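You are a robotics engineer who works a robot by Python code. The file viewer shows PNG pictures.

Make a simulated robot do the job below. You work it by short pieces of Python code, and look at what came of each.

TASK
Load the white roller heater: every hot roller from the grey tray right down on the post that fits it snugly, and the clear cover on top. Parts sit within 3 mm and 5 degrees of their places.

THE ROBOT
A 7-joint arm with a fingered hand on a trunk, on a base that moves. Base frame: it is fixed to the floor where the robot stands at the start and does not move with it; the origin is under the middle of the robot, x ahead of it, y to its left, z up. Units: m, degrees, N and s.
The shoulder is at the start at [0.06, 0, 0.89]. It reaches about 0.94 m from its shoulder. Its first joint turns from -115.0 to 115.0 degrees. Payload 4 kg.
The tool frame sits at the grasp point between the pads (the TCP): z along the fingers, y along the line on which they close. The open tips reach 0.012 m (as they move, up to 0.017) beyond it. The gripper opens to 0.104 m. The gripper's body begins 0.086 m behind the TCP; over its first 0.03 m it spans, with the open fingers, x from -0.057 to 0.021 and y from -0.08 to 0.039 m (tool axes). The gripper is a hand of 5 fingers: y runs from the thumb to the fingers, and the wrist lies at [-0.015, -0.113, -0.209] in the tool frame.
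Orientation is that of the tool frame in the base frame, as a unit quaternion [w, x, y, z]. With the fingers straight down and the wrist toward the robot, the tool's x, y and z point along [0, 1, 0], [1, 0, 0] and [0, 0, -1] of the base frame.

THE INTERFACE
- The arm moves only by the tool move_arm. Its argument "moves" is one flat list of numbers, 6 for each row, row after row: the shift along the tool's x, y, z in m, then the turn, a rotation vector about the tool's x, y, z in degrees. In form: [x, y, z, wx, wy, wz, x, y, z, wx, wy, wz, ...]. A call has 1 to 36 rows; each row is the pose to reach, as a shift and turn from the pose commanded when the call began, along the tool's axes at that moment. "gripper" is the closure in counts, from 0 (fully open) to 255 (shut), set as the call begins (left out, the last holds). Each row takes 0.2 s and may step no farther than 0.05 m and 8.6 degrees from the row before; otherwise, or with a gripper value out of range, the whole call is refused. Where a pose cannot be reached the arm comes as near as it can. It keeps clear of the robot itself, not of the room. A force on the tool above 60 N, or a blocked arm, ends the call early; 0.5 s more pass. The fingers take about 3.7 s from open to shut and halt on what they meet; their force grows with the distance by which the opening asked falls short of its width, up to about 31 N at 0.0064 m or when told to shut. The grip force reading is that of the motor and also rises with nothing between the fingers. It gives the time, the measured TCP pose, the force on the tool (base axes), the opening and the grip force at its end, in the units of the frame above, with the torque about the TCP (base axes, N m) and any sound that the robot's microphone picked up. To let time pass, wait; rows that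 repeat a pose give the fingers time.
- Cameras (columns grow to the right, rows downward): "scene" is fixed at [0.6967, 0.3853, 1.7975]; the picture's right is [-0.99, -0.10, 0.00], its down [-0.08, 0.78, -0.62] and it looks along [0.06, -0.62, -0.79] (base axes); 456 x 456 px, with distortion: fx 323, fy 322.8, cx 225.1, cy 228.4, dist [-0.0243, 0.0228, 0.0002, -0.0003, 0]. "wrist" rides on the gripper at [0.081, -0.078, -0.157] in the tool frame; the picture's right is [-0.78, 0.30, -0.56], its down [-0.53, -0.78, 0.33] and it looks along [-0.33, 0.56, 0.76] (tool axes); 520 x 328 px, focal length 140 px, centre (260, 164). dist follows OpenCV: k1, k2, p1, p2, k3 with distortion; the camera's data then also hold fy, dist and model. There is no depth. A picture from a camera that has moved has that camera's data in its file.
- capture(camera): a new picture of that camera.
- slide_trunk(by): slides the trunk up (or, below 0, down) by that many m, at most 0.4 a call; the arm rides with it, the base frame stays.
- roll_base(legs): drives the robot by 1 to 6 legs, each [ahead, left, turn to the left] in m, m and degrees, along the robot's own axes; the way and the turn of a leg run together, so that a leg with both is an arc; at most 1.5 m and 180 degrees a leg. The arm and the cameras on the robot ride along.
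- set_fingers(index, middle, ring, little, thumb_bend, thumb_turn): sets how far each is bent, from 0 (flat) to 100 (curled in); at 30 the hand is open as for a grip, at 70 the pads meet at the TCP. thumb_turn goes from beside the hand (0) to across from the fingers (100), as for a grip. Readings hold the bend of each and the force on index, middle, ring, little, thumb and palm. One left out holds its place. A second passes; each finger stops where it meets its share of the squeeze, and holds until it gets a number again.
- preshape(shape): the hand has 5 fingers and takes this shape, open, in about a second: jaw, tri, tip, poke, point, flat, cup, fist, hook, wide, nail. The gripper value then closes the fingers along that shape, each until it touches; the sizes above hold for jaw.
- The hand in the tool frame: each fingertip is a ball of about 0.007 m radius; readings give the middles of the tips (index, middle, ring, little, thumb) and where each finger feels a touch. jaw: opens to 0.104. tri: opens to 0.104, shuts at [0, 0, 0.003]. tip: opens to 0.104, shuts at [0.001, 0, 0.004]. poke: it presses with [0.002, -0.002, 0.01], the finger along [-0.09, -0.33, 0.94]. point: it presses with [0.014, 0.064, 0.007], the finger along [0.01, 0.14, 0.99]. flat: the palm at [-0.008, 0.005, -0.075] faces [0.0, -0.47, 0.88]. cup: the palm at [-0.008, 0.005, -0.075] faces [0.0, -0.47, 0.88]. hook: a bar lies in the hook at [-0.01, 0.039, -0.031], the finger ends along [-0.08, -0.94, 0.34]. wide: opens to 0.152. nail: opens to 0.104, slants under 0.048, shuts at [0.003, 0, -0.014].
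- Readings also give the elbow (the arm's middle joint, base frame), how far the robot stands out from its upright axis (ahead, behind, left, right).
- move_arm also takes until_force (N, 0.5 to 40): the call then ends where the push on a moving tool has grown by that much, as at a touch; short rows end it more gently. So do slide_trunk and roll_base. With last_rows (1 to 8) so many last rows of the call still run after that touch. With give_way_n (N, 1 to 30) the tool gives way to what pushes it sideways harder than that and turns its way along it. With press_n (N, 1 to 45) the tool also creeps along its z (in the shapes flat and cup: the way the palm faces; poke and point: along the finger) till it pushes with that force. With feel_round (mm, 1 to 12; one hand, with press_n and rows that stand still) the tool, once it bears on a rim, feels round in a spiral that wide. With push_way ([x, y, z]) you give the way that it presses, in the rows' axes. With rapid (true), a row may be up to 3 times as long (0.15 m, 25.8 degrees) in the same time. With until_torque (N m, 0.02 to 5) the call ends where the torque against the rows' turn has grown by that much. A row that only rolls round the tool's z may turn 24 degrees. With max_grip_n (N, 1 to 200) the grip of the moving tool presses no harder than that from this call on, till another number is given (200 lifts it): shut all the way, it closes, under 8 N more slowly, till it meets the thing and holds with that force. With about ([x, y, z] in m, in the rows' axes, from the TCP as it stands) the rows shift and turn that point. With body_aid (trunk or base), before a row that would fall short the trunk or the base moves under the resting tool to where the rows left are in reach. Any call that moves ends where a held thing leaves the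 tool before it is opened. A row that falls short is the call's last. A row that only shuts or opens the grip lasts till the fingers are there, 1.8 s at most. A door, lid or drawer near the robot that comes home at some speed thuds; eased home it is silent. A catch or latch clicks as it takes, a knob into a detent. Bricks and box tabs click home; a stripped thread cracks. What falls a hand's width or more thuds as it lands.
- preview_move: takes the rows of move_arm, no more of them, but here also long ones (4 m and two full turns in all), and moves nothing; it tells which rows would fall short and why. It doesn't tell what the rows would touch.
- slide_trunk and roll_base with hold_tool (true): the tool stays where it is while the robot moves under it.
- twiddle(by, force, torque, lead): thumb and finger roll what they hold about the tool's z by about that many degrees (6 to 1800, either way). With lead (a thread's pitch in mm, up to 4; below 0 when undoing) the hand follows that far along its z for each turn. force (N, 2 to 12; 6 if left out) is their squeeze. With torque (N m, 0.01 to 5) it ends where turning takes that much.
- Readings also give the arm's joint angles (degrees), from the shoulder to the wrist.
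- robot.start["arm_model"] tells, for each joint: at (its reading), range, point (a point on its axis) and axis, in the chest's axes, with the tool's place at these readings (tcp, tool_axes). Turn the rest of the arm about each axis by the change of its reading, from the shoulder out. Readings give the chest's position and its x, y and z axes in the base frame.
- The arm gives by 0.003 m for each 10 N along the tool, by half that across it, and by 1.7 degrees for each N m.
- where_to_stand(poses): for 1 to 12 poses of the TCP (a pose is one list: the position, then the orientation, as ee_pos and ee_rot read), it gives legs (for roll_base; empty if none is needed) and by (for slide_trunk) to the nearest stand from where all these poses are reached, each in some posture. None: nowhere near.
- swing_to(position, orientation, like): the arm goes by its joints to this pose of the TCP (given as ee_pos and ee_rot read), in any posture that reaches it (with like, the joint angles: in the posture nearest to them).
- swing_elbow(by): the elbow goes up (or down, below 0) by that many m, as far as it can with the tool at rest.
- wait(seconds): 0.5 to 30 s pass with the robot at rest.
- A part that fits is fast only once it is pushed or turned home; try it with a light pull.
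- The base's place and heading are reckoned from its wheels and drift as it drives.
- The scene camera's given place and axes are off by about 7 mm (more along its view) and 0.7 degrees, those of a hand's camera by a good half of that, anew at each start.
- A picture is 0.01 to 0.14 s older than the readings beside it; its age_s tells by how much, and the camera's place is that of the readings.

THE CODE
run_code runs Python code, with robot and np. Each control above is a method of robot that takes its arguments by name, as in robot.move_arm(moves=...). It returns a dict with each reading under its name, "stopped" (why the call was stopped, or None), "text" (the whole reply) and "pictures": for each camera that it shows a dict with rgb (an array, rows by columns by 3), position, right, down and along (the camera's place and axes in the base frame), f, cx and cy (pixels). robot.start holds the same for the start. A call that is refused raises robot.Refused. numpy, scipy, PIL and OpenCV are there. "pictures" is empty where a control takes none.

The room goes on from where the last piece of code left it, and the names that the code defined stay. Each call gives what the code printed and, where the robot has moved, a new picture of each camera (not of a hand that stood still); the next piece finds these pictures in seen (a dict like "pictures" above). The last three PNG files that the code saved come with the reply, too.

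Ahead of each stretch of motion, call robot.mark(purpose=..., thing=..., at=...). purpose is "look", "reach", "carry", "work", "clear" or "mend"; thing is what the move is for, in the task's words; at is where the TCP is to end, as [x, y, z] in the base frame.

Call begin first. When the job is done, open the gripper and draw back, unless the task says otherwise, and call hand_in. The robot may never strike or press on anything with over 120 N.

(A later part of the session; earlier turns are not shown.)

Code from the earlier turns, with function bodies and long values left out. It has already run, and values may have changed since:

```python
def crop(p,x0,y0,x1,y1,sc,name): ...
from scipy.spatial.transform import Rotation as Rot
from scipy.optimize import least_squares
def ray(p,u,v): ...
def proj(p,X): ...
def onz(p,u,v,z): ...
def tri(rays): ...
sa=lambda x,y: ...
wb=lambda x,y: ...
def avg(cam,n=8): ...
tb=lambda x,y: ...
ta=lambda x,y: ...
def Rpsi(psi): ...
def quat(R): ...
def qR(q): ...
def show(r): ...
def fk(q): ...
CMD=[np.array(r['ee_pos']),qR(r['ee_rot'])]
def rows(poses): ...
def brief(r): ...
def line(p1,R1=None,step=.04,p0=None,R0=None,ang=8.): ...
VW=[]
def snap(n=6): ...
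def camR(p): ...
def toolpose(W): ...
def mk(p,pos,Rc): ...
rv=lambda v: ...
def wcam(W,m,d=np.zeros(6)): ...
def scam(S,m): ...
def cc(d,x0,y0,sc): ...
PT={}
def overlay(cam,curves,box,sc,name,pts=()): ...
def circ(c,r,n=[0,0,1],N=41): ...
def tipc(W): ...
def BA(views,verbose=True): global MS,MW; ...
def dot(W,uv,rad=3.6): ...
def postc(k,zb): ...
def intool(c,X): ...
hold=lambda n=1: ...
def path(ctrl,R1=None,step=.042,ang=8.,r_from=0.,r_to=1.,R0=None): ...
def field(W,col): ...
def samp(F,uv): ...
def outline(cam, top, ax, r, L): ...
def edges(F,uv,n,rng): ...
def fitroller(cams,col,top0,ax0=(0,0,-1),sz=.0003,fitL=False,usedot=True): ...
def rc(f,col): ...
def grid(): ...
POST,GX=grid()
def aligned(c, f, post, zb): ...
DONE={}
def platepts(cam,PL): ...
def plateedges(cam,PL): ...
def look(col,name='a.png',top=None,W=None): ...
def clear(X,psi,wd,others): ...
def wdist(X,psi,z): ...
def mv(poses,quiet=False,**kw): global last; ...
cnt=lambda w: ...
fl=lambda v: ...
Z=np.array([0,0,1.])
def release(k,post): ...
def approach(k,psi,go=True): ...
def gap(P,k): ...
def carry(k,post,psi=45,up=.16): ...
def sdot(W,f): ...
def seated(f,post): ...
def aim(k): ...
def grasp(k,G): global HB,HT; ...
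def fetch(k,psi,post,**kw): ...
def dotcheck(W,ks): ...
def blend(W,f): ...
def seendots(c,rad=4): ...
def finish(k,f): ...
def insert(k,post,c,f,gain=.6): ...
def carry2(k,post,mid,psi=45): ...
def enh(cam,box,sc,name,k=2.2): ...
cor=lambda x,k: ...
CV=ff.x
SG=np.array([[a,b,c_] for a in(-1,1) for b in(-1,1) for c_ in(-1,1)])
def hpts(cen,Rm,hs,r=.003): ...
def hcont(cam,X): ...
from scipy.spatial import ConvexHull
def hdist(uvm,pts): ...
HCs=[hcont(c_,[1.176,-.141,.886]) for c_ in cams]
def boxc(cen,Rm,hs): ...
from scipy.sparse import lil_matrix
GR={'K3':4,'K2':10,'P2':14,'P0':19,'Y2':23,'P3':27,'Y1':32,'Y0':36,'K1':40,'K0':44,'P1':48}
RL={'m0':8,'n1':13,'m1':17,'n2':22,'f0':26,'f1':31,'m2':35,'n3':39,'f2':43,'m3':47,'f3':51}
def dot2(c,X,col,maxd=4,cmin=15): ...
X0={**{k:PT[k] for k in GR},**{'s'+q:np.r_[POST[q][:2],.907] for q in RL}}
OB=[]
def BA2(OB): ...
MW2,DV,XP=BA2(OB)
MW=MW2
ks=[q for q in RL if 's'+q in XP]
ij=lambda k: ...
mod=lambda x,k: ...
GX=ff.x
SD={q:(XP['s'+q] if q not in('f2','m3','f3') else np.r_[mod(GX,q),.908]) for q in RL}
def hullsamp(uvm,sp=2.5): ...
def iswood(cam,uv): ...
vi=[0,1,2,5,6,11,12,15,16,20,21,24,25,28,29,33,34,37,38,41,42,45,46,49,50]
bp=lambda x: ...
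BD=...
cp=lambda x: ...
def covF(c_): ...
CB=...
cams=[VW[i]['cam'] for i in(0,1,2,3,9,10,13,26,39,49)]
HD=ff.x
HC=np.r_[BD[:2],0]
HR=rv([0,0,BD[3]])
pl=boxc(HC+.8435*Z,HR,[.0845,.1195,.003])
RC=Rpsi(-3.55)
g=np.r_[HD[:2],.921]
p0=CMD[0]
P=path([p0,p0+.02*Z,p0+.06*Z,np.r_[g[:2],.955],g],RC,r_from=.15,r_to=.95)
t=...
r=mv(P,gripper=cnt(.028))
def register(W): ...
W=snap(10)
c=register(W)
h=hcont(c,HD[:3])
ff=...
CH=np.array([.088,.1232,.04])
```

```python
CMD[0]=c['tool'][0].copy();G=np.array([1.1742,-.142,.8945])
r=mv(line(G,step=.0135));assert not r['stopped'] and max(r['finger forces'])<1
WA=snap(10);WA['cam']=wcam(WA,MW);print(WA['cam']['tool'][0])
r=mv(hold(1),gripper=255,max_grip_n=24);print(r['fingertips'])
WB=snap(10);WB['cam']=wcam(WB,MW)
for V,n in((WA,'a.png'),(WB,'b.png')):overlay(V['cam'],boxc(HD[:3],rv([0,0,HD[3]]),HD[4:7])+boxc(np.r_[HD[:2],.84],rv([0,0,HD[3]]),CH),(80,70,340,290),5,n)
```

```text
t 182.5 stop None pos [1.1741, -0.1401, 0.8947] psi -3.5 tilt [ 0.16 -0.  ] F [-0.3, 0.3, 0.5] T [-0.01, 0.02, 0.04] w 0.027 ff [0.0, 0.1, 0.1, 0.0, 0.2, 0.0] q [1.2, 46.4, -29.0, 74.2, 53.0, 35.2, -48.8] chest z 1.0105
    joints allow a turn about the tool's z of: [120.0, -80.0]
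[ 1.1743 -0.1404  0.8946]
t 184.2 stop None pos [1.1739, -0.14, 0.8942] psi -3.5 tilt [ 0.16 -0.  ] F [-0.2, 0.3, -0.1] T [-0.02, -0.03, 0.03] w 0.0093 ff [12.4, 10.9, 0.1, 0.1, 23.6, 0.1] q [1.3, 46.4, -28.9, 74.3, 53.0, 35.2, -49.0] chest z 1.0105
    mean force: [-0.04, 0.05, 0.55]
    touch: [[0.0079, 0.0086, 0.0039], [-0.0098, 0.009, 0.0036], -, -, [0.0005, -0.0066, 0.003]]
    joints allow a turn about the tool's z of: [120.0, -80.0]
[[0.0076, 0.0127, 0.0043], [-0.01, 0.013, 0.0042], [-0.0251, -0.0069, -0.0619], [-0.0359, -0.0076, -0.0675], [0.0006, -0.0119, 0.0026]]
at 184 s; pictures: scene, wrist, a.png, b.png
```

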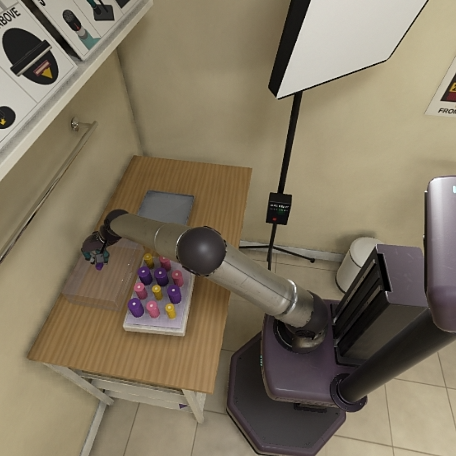

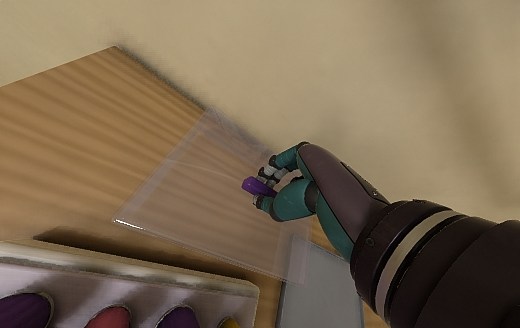

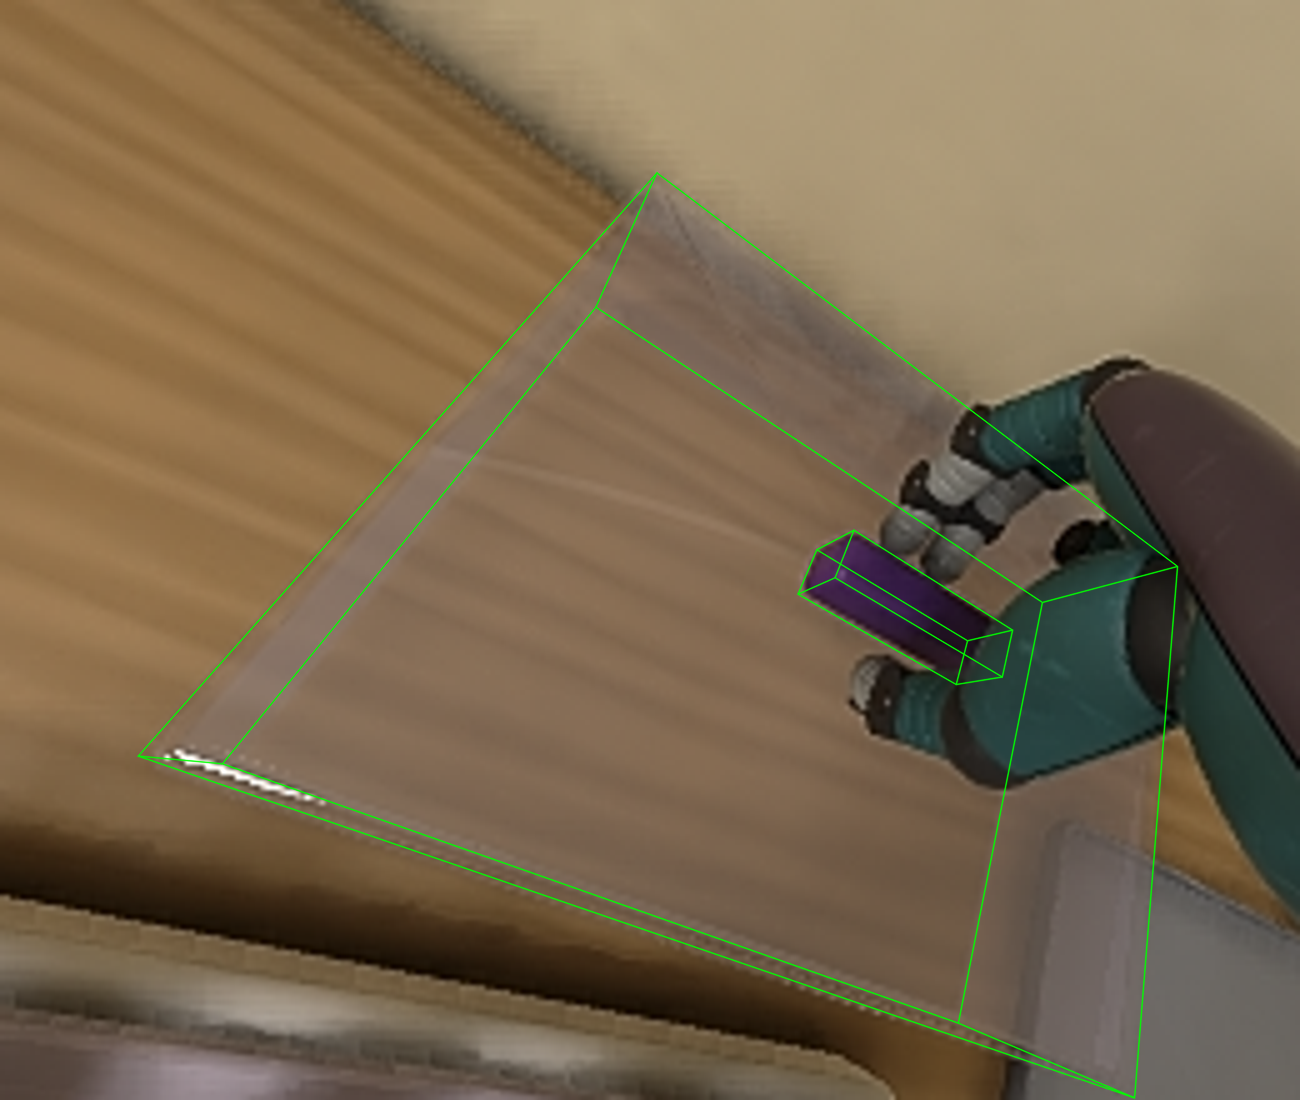

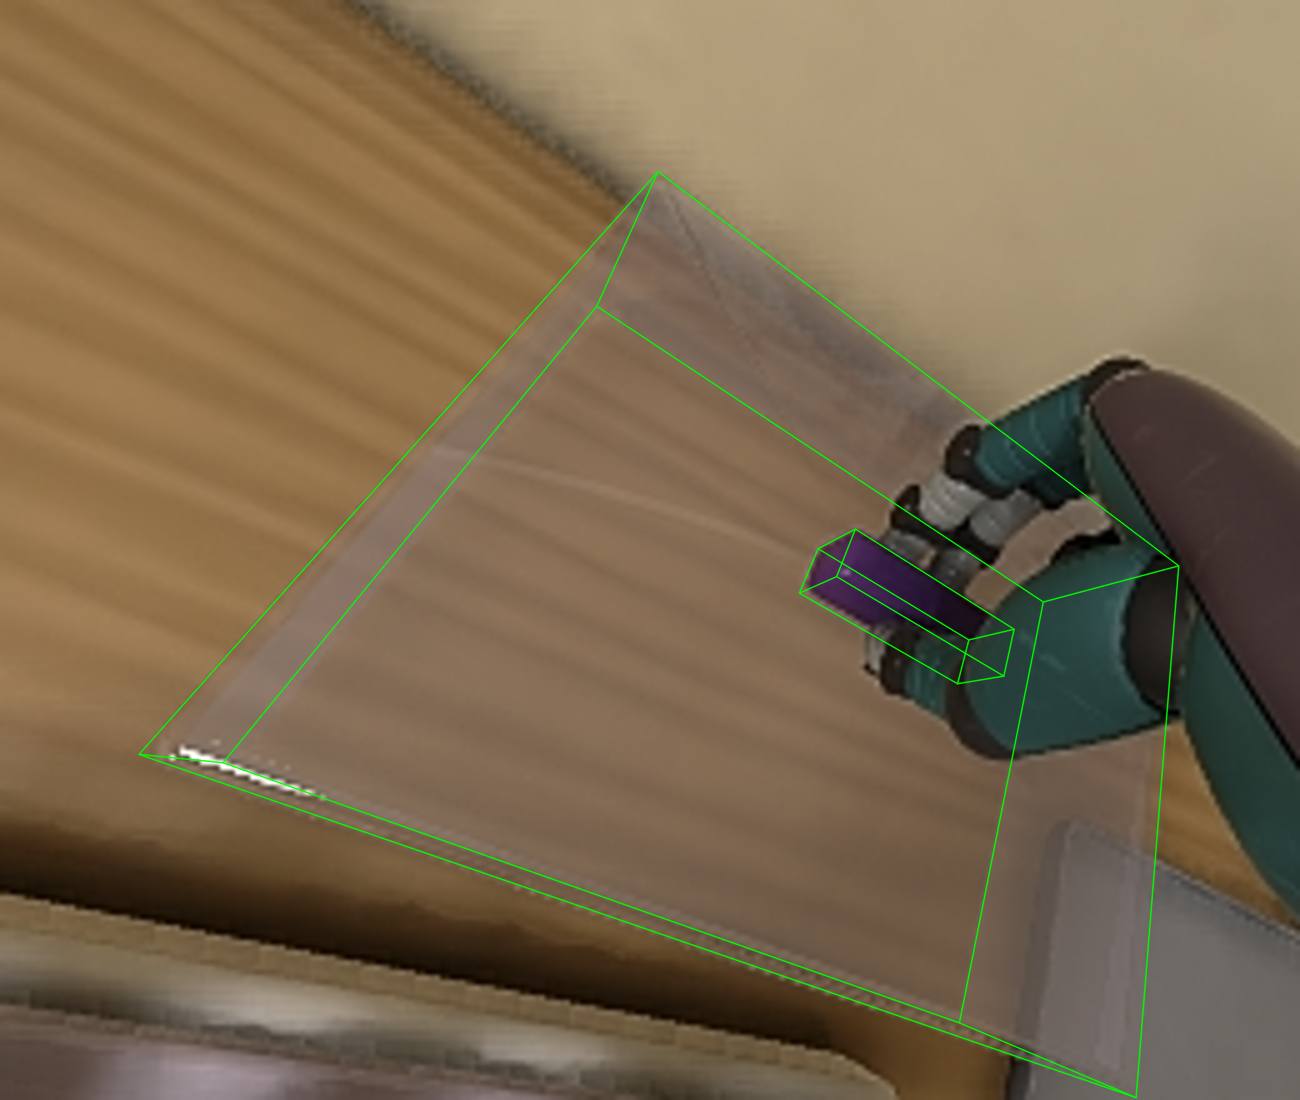

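```python
tp,tR=WB['cam']['tool'];CMD[0]=(tp+WA['cam']['tool'][0])/2
CT0=tR.T@(np.r_[HD[:2]+[.0005,-.0003],.84]-tp);CR0=tR.T@rv([0,0,HD[3]])
Rh=Rpsi(.5);hov=np.r_[BD[:2],.962]-Rh@CT0;p0=CMD[0];u=np.r_[hov[:2]-p0[:2],0];u/=np.linalg.norm(u)
P=path([p0,p0+.06*Z,p0+.145*Z,p0+.145*Z+.08*u,hov+.022*Z,hov],Rh,step=.028,r_from=.3,r_to=.9)
print(np.array([p-p0 for p,_ in P]).round(3).tolist())
t=robot.preview_move(moves=rows(P))['text'].split('\n')[0];print(t);assert 'every row' in t
robot.mark(purpose='carry',thing='clear cover',at=fl(np.r_[hov[:2],.933]))
r=mv(P)
WC=snap(12);c=register(WC);WC['scene']=scam(avg('scene',12),MS)
cen,Rc=c['tool'][0]+c['tool'][1]@CT0,c['tool'][1]@CR0;print(cen,np.degrees(Rot.from_matrix(Rc).as_rotvec()))
def covc(cen,Rc): return boxc(cen,Rc,CH)+boxc(cen+Rc@[0,0,HD[2]-.84],Rc,HD[4:7])
overlay(c,covc(cen,Rc),(80,70,340,300),6,'a.png');overlay(WC['scene'],covc(cen,Rc),(85,215,215,345),9,'b.png')
```

```text
[[0.0, 0.0, 0.011], [0.0, 0.0, 0.031], [0.0, 0.0, 0.057], [0.0, 0.0, 0.084], [-0.0, 0.0, 0.111], [-0.01, 0.003, 0.135], [-0.034, 0.01, 0.145], [-0.059, 0.017, 0.145], [-0.085, 0.024, 0.145], [-0.111, 0.031, 0.145], [-0.137, 0.039, 0.144], [-0.162, 0.046, 0.144], [-0.188, 0.053, 0.14], [-0.205, 0.058, 0.131], [-0.209, 0.059, 0.122]]
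every row is in reach
t 187.8 stop None pos [0.9642, -0.0812, 1.0157] psi 0.3 tilt [-0.16 -0.16] F [0.8, 0.4, -1.7] T [0.03, -0.01, -0.03] w 0.0092 ff [11.7, 10.6, 0.1, 0.0, 22.3, 0.0] q [-19.3, 3.1, -41.6, 110.1, 26.1, 35.4, -39.0] chest z 1.0105
    touch: [[0.0076, 0.0094, 0.0046], [-0.0099, 0.0095, 0.004], -, -, [0.0002, -0.0076, 0.003]]
    joints allow a turn about the tool's z of: [0.0, -150.0]
reg [ 0.0001 -0.0001  0.0003 -0.     -0.     -0.0001] ['m0', 'n1', 'm1', 'n2', 'm2', 'n3', 'f2', 'm3', 'f3'] [ 0.4  0.7 -0.1  0.1  0.   0.  -0.  -0.   0.   0.  -0.1 -0.4  0.1 -0.6 -0.2  0.2  0.4 -0.7] tool [ 0.9646 -0.0806  1.0163]
[ 0.9645 -0.0824  0.9622] [-0.2789  0.3651  0.2667]
at 188 s; pictures: scene, wrist, a.png, b.png
```

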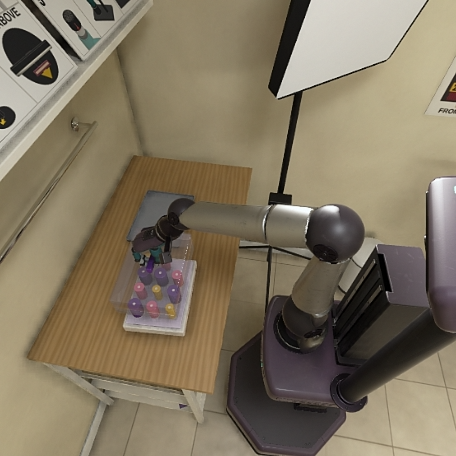

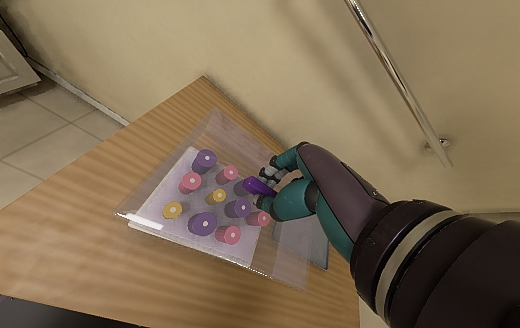

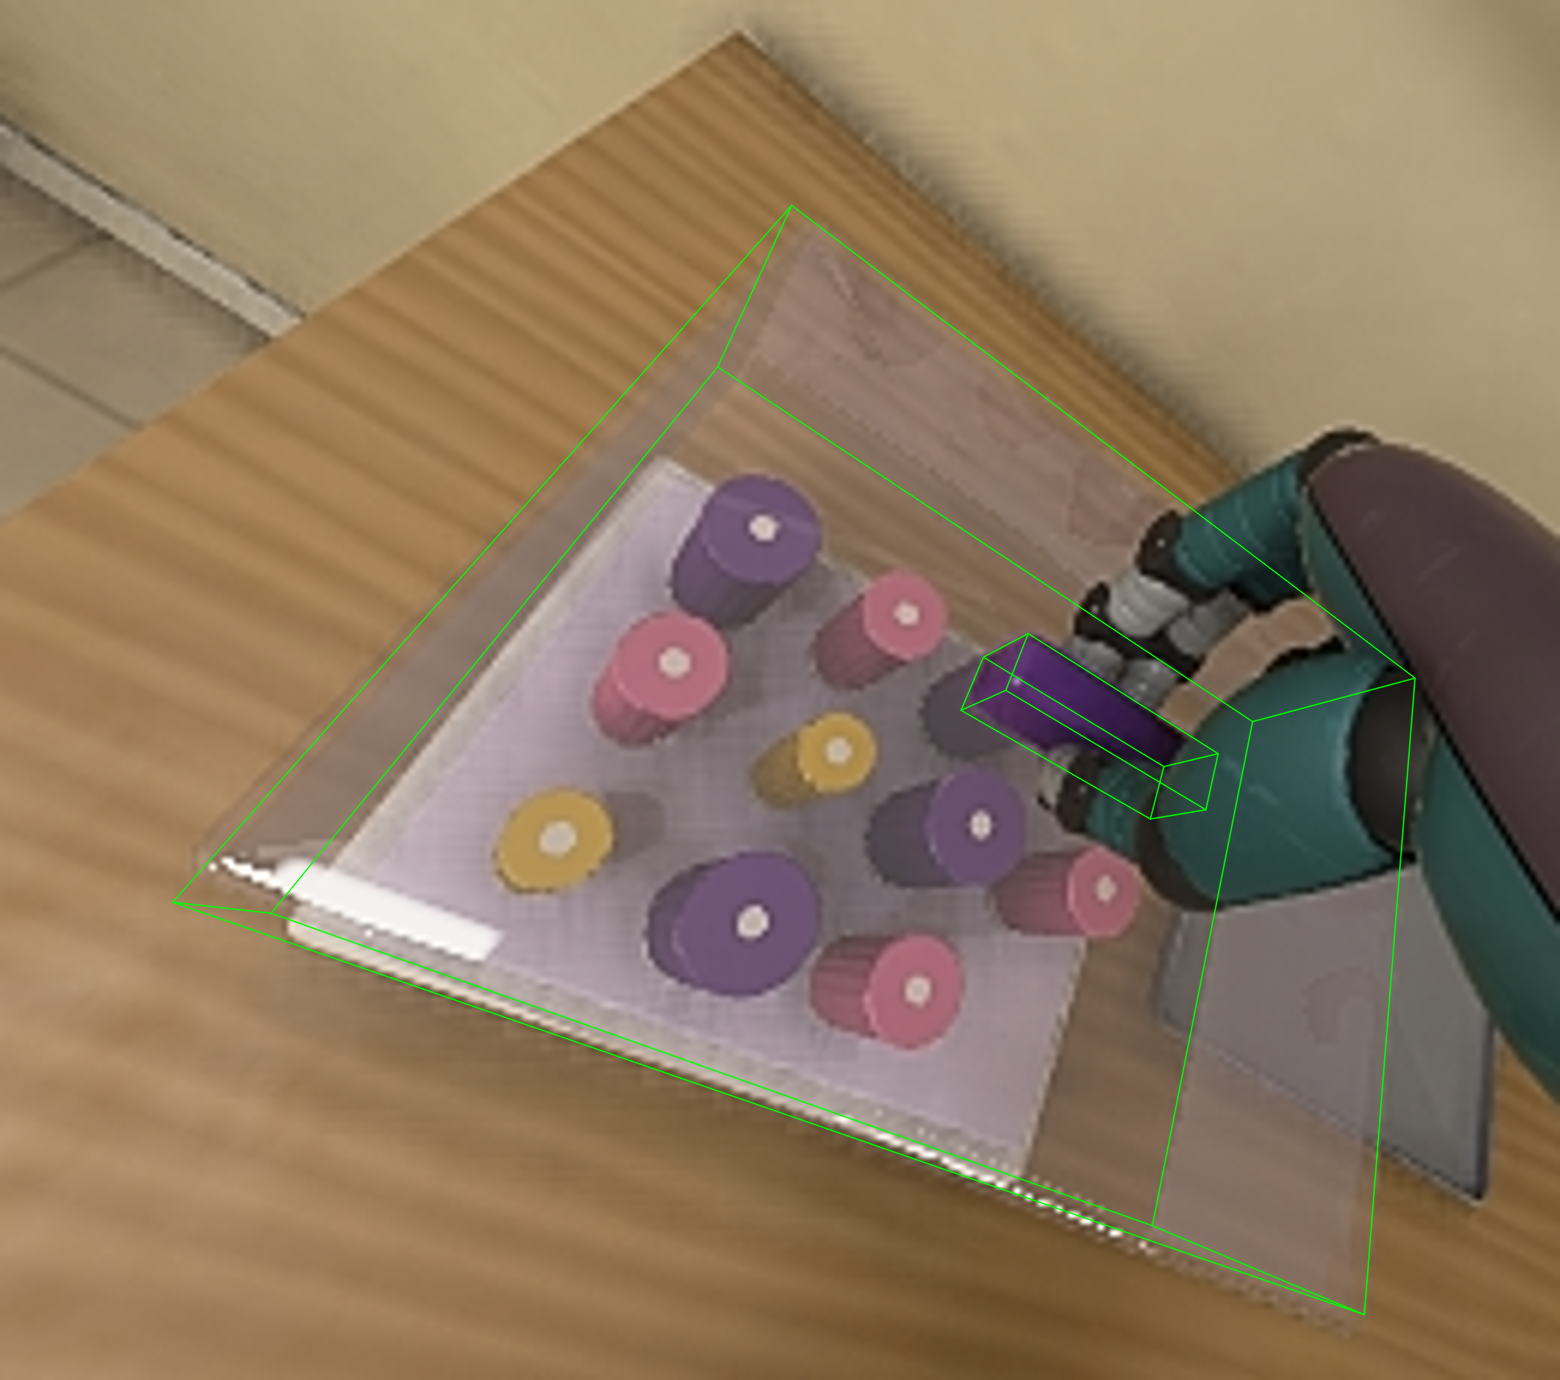

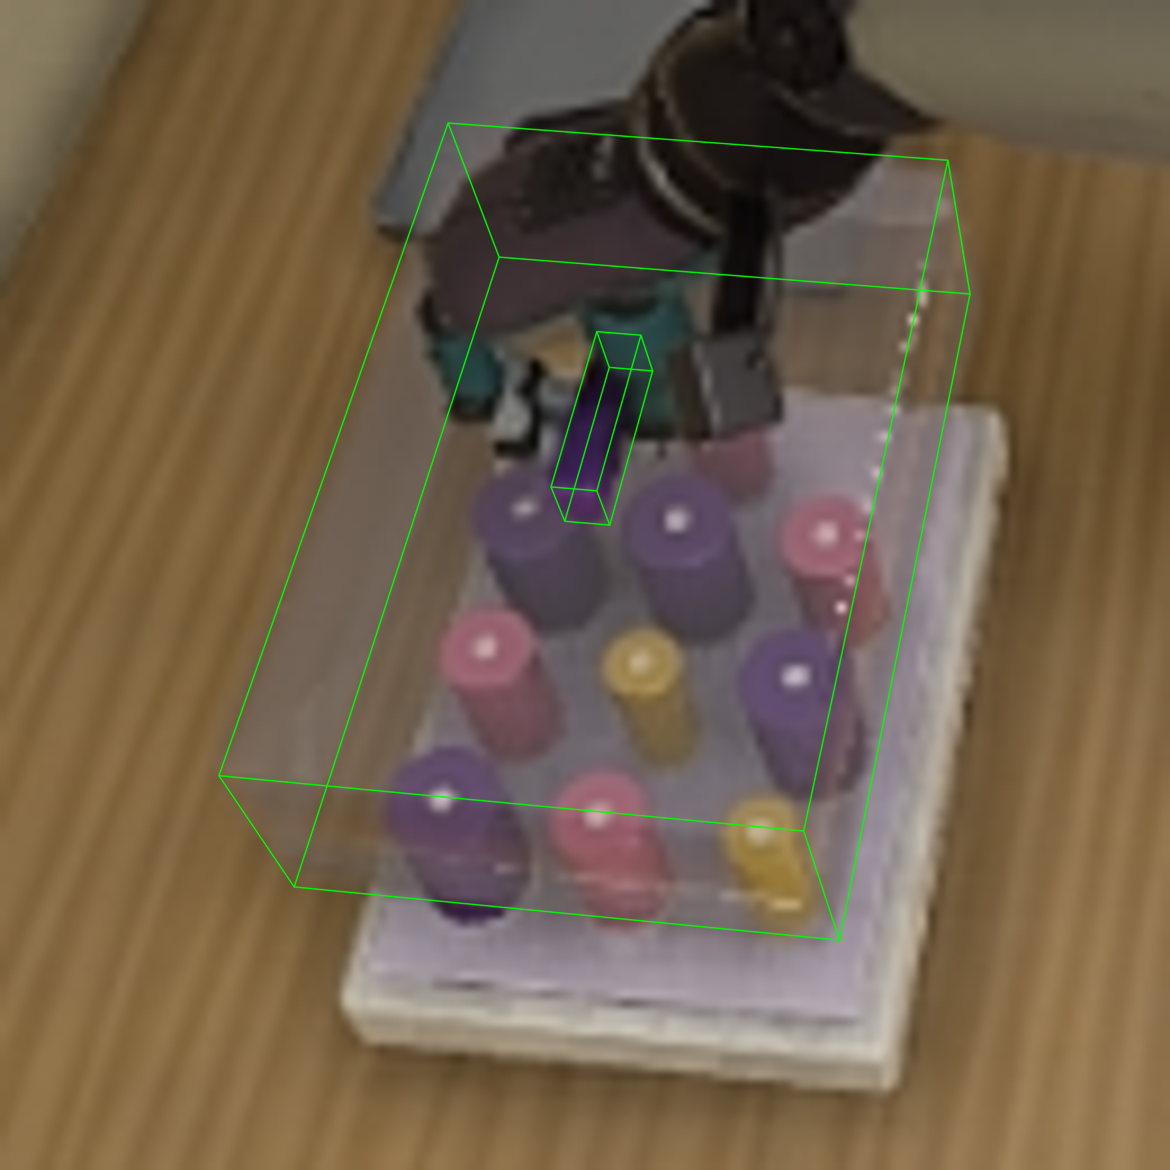

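```python
def chro(cam):
    f=cam['flt'];return 100*f[...,2]/(f[...,0]*.5+f[...,1]*.5+1)
def chim(cam,lo=48,hi=95):
    d=dict(cam);a=np.clip((chro(cam)-lo)/(hi-lo)*255,0,255).astype(np.uint8);d['rgb']=np.dstack([a]*3);return d
overlay(chim(WA['cam']),[],(100,95,330,300),6,'a.png');overlay(chim(c),[],(100,95,330,300),6,'b.png');overlay(chim(WC['scene'],45,110),[],(95,225,205,340),9,'c.png')
```

```text
at 188 s; pictures: a.png, b.png, c.png
```

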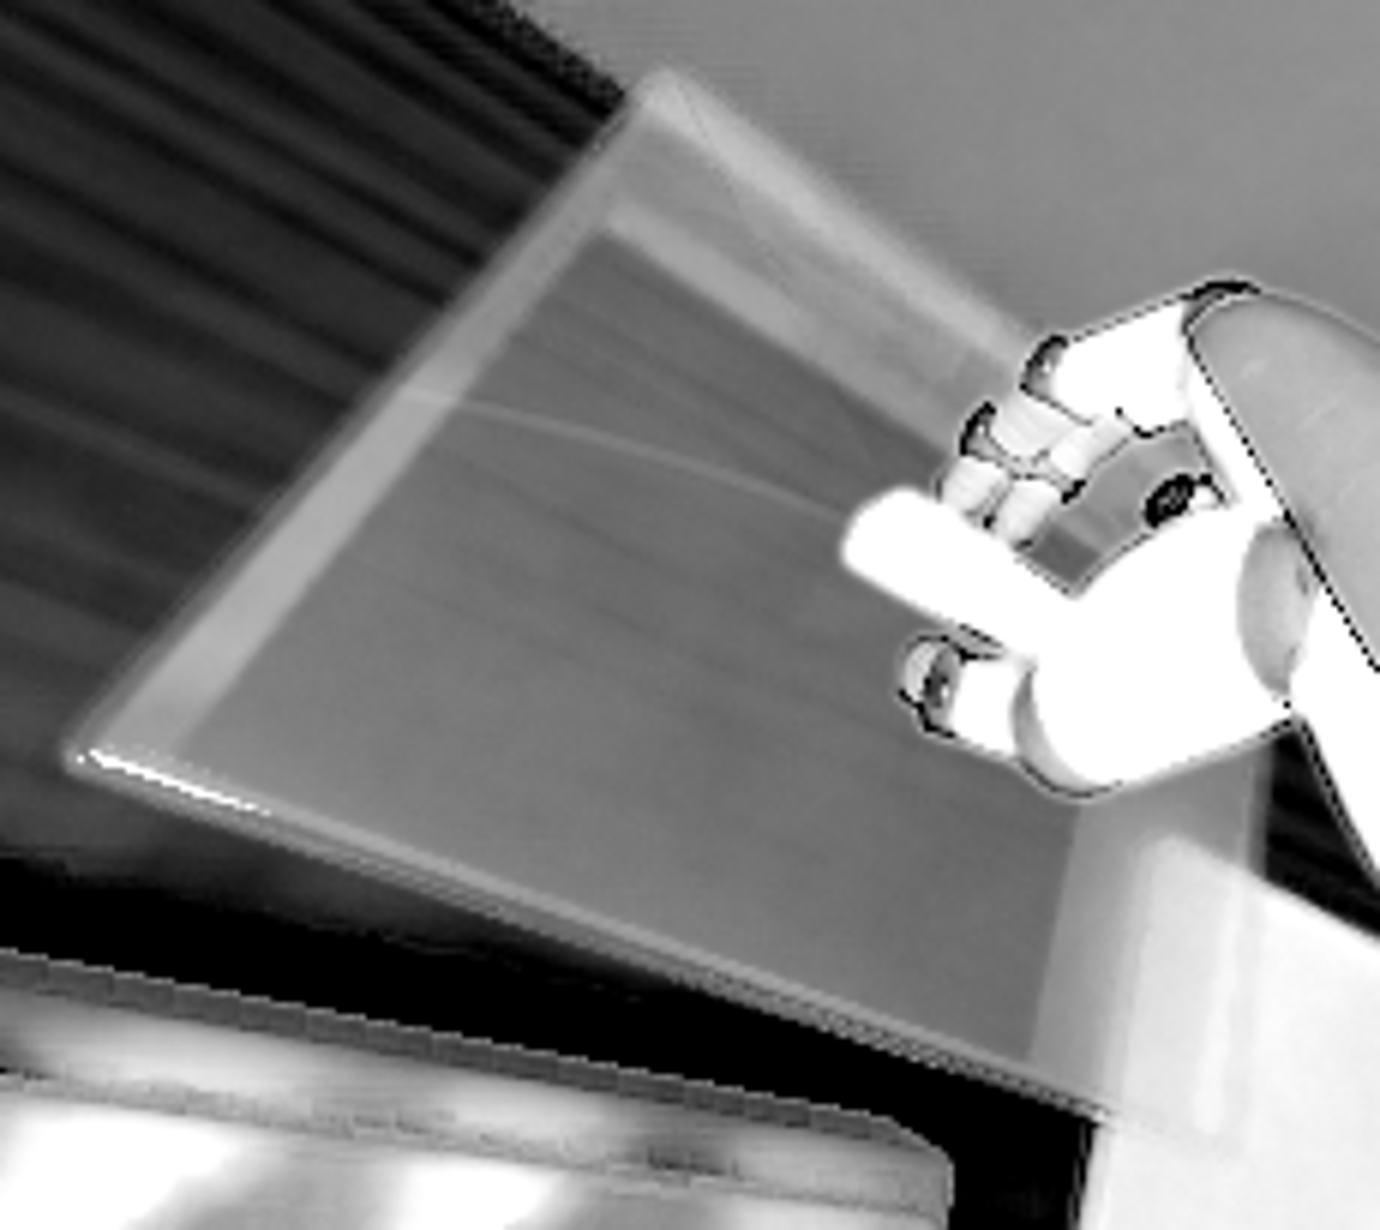

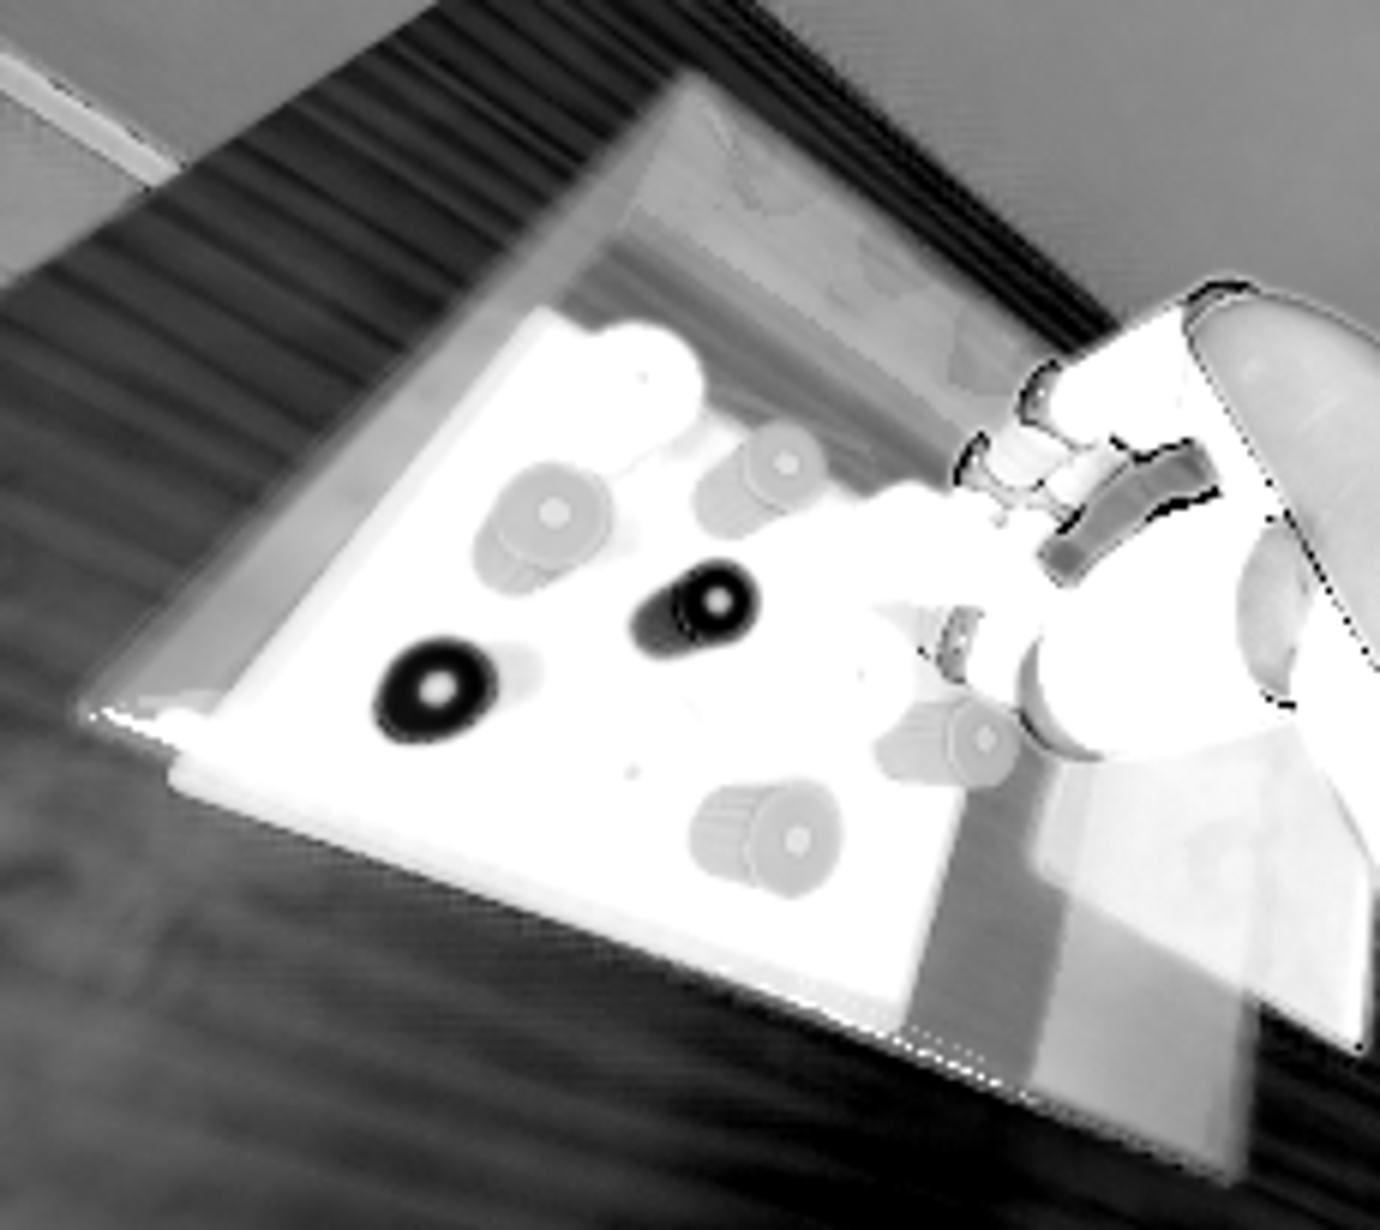

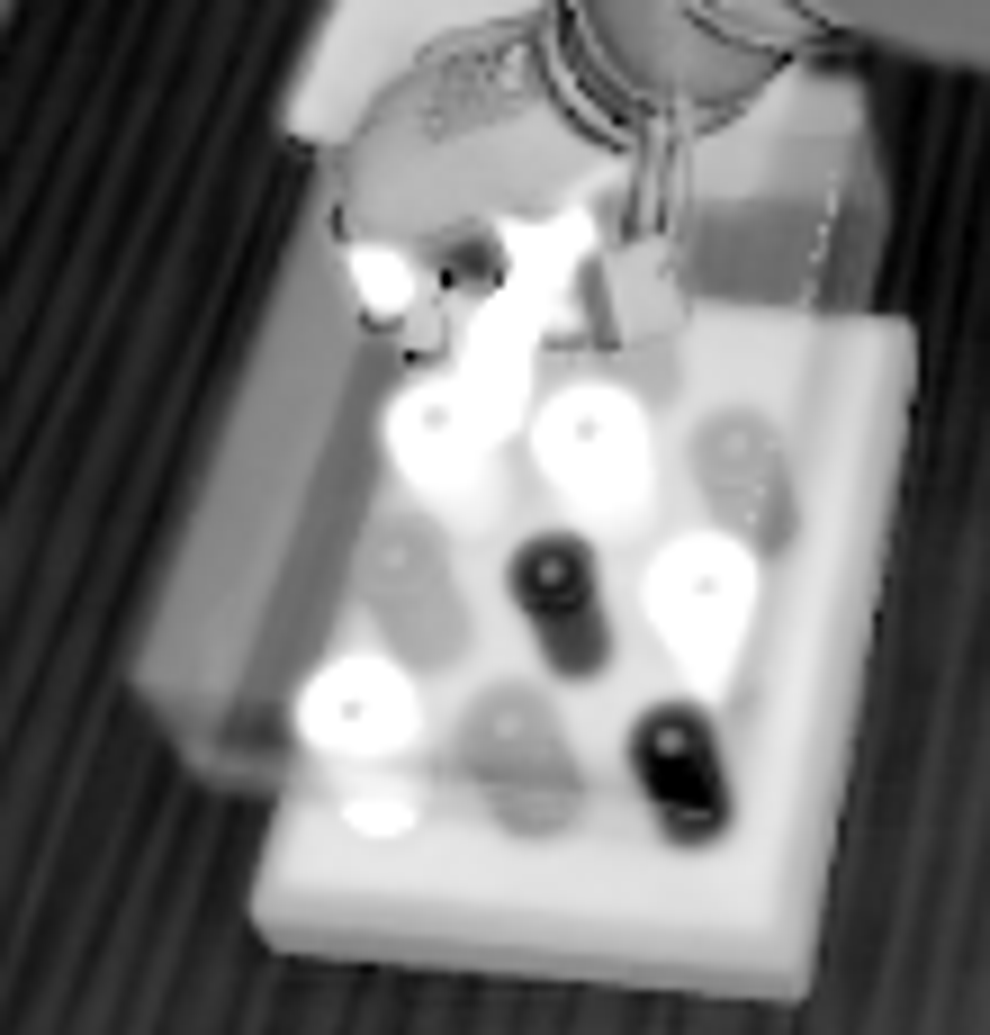

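```python
def linepts(cam,a,b,sign,rng=1.8,org=(100,95),sc=6):
    a=np.array(a)/sc+org;b=np.array(b)/sc+org;L=np.linalg.norm(b-a);U=np.linspace(a,b,max(3,int(L/2)));n=np.array([(b-a)[1],-(b-a)[0]])/L
    n*=np.sign(n@((a+b)/2-[225,195]))*sign;e,w=edges(chro(cam),U,np.tile(n,(len(U),1)),rng);return e[w>1]
def getl(cam,d):return {k:np.concatenate([linepts(cam,a,b,1 if k[2]==1 else -1) for a,b in v]) for k,v in d.items()}
# key: (axis, side, top)
LA=getl(WA['cam'],{(1,1,1):[((85,728),(630,92))],(0,-1,1):[((100,782),(1085,1119))],(0,1,1):[((695,82),(1030,330))],(1,-1,1):[((1271,760),(1266,860)),((1262,910),(1250,1110))],(1,1,0):[((195,725),(590,238))],(0,1,0):[((615,235),(925,445))],(1,-1,0):[((1073,825),(1033,1050))]})
LC=getl(c,{(1,1,1):[((95,685),(665,83))],(0,-1,1):[((95,731),(155,754)),((1060,1121),(1215,1183))],(0,1,1):[((710,79),(1045,344))],(1,-1,1):[((1258,1015),(1246,1160)),((1277,770),(1262,970))],(1,1,0):[((568,300),(610,246))],(0,1,0):[((632,236),(935,447))],(1,-1,0):[((1064,910),(1029,1070))]})
def lres(cam,L,cen,Rc,dm):
    o=[]
    for (ax,sd,top),e in L.items():
        P=np.zeros((2,3));P[:,ax]=sd*dm[ax+(0 if top else 2)];P[:,1-ax]=[-.08,.08];P[:,2]=.039 if top else -.04
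        a,b=proj(cam,cen+P@Rc.T);n=np.array([(b-a)[1],-(b-a)[0]])/np.linalg.norm(b-a);o.append((e-a)@n)
    return np.concatenate(o)
ff=least_squares(lambda x:lres(WA['cam'],LA,np.r_[x[:2],.84],rv([0,0,x[2]]),x[3:]),[1.174,-.142,-.06,.088,.123,.085,.12],x_scale=.001,loss='cauchy',f_scale=.3);xa=ff.x;DM=xa[3:];print(xa,np.degrees(xa[2]),np.median(np.abs(ff.fun)))
GP=intool(WA['cam'],np.r_[xa[:2],.891])+[0,.0005,0];print(GP)
def fitcover(c,L,cen,Rc,sg=.0007):
    def res(x):
        Rm=rv(x[3:])@Rc;return np.r_[lres(c,L,x[:3],Rm,DM)/.8,(intool(c,x[:3]+Rm@[0,0,.051])-GP)/sg]
    ff=least_squares(res,np.r_[cen,0,0,0],x_scale=[.001]*3+[.01]*3,loss='soft_l1',f_scale=.6);x=ff.x;Rm=rv(x[3:])@Rc;sd=np.sqrt(np.diag(np.linalg.inv(ff.jac.T@ff.jac)))
    print('rim centre',x[:3]+Rm@[0,0,-.04],'rot',np.degrees(Rot.from_matrix(Rm).as_rotvec()).round(2),'sd',np.degrees(sd[3:]).round(2),'grip pt',intool(c,x[:3]+Rm@[0,0,.051]),'res',np.median(np.abs(ff.fun))*.8);return x[:3],Rm
fitcover(c,LC,cen,Rc,.01)
cen,Rc=fitcover(c,LC,cen,Rc)
overlay(chim(c),covc(cen,Rc),(100,95,330,300),6,'b.png',np.concatenate(list(LC.values())));overlay(chim(WC['scene'],45,110),covc(cen,Rc),(95,225,205,340),9,'c.png')
```

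```text
[ 1.1729 -0.1416 -0.0604  0.0881  0.1231  0.0879  0.1209] -3.4592073029374046 0.12045385248495462
[-0.0013 -0.0008  0.0036]
rim centre [ 0.9627 -0.0843  0.9235] rot [-0.87  1.2  -1.79] sd [0.28 0.26 0.11] grip pt [-0.0024 -0.      0.0019] res 0.18599785134639116
rim centre [ 0.9628 -0.0844  0.9233] rot [-0.97  1.11 -1.8 ] sd [0.28 0.26 0.11] grip pt [-0.0023 -0.0001  0.0021] res 0.18635421999663646
at 188 s; pictures: b.png, c.png
```

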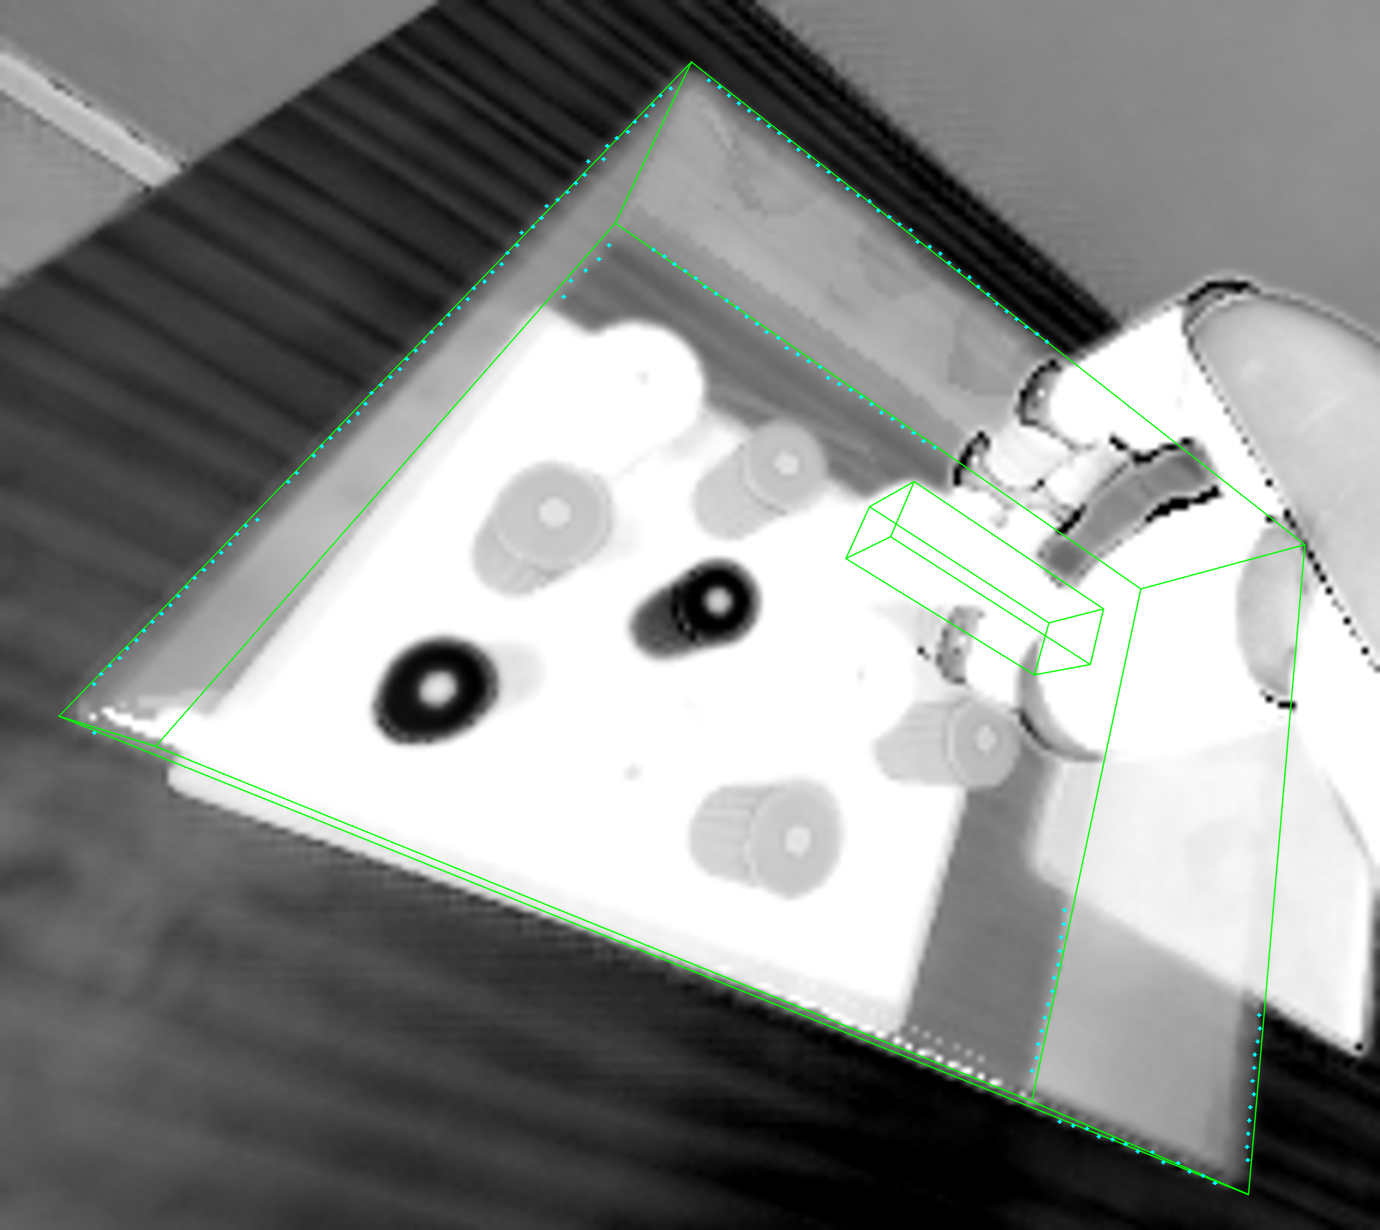

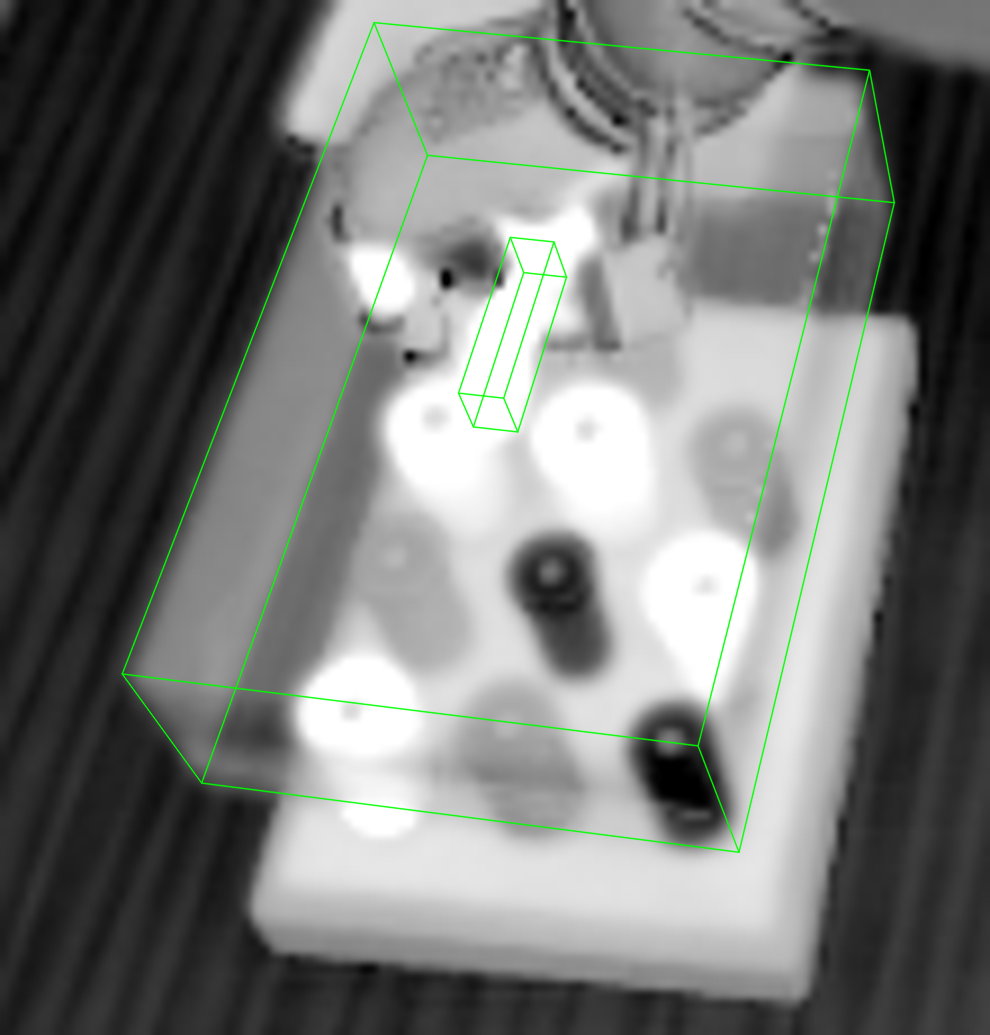

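```python
RT=rv([0,0,np.radians(.5)])
def covalign(c,cen,Rc,zb):
    dR=RT@Rc.T;p=c['tool'][0];rim=cen+Rc@[.0006,-.0002,-.04]
    return CMD[0]+np.r_[BD[:2],zb]-dR@(rim-p)-p,dR@CMD[1]
CT1,CR1=intool(c,cen),c['tool'][1].T@Rc
pa,Ra=covalign(c,cen,Rc,.915)
P=[(pa,Ra)]+[(pa-d*Z,Ra) for d in(.012,.026,.04,.052,.059,.063)]
t=robot.preview_move(moves=rows(P+[(pa-.08*Z,Ra)]))['text'].split('\n')[0];print(t);assert 'every row' in t
r=mv(P)
WD=snap(12);c=register(WD);WD['scene']=scam(avg('scene',12),MS)
cen,Rc=c['tool'][0]+c['tool'][1]@CT1,c['tool'][1]@CR1;print(cen+Rc@[0,0,-.04],np.degrees(Rot.from_matrix(Rc).as_rotvec()))
overlay(chim(c),[],(100,95,330,300),6,'b.png',np.concatenate(list(LC.values())));overlay(c,[],(100,95,330,300),6,'a.png');overlay(WD['scene'],[],(105,230,205,340),9,'c.png')
```

```text
every row is in reach
t 189.7 stop None pos [0.9663, -0.0825, 0.9452] psi 2.6 tilt [1.03 0.91] F [1.4, 0.1, -2.7] T [-0.01, 0.0, 0.05] w 0.0095 ff [11.3, 12.4, 0.0, 0.0, 24.2, 0.1] q [-10.7, 11.0, -36.8, 116.7, 53.1, 29.3, -67.5] chest z 1.0105
    touch: [[0.0093, 0.0087, 0.0049], [-0.0107, 0.0084, 0.0042], -, -, [-0.0009, -0.008, 0.0037]]
    joints allow a turn about the tool's z of: [10.0, -190.0]
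reg [-0.0008 -0.0008  0.0001 -0.      0.     -0.    ] ['n1', 'n2', 'm2', 'n3', 'f2', 'm3', 'f3'] [ 0.1  0.2 -0.3 -0.   0.3  0.5  0.1  0.  -0.  -0.5 -0.2  0.3  0.3 -0.5] tool [ 0.9654 -0.0824  0.9451]
[ 0.9658 -0.0844  0.852 ] [ 0.1691 -0.1846  0.46  ]
at 190 s; pictures: scene, wrist, b.png, a.png, c.png
```

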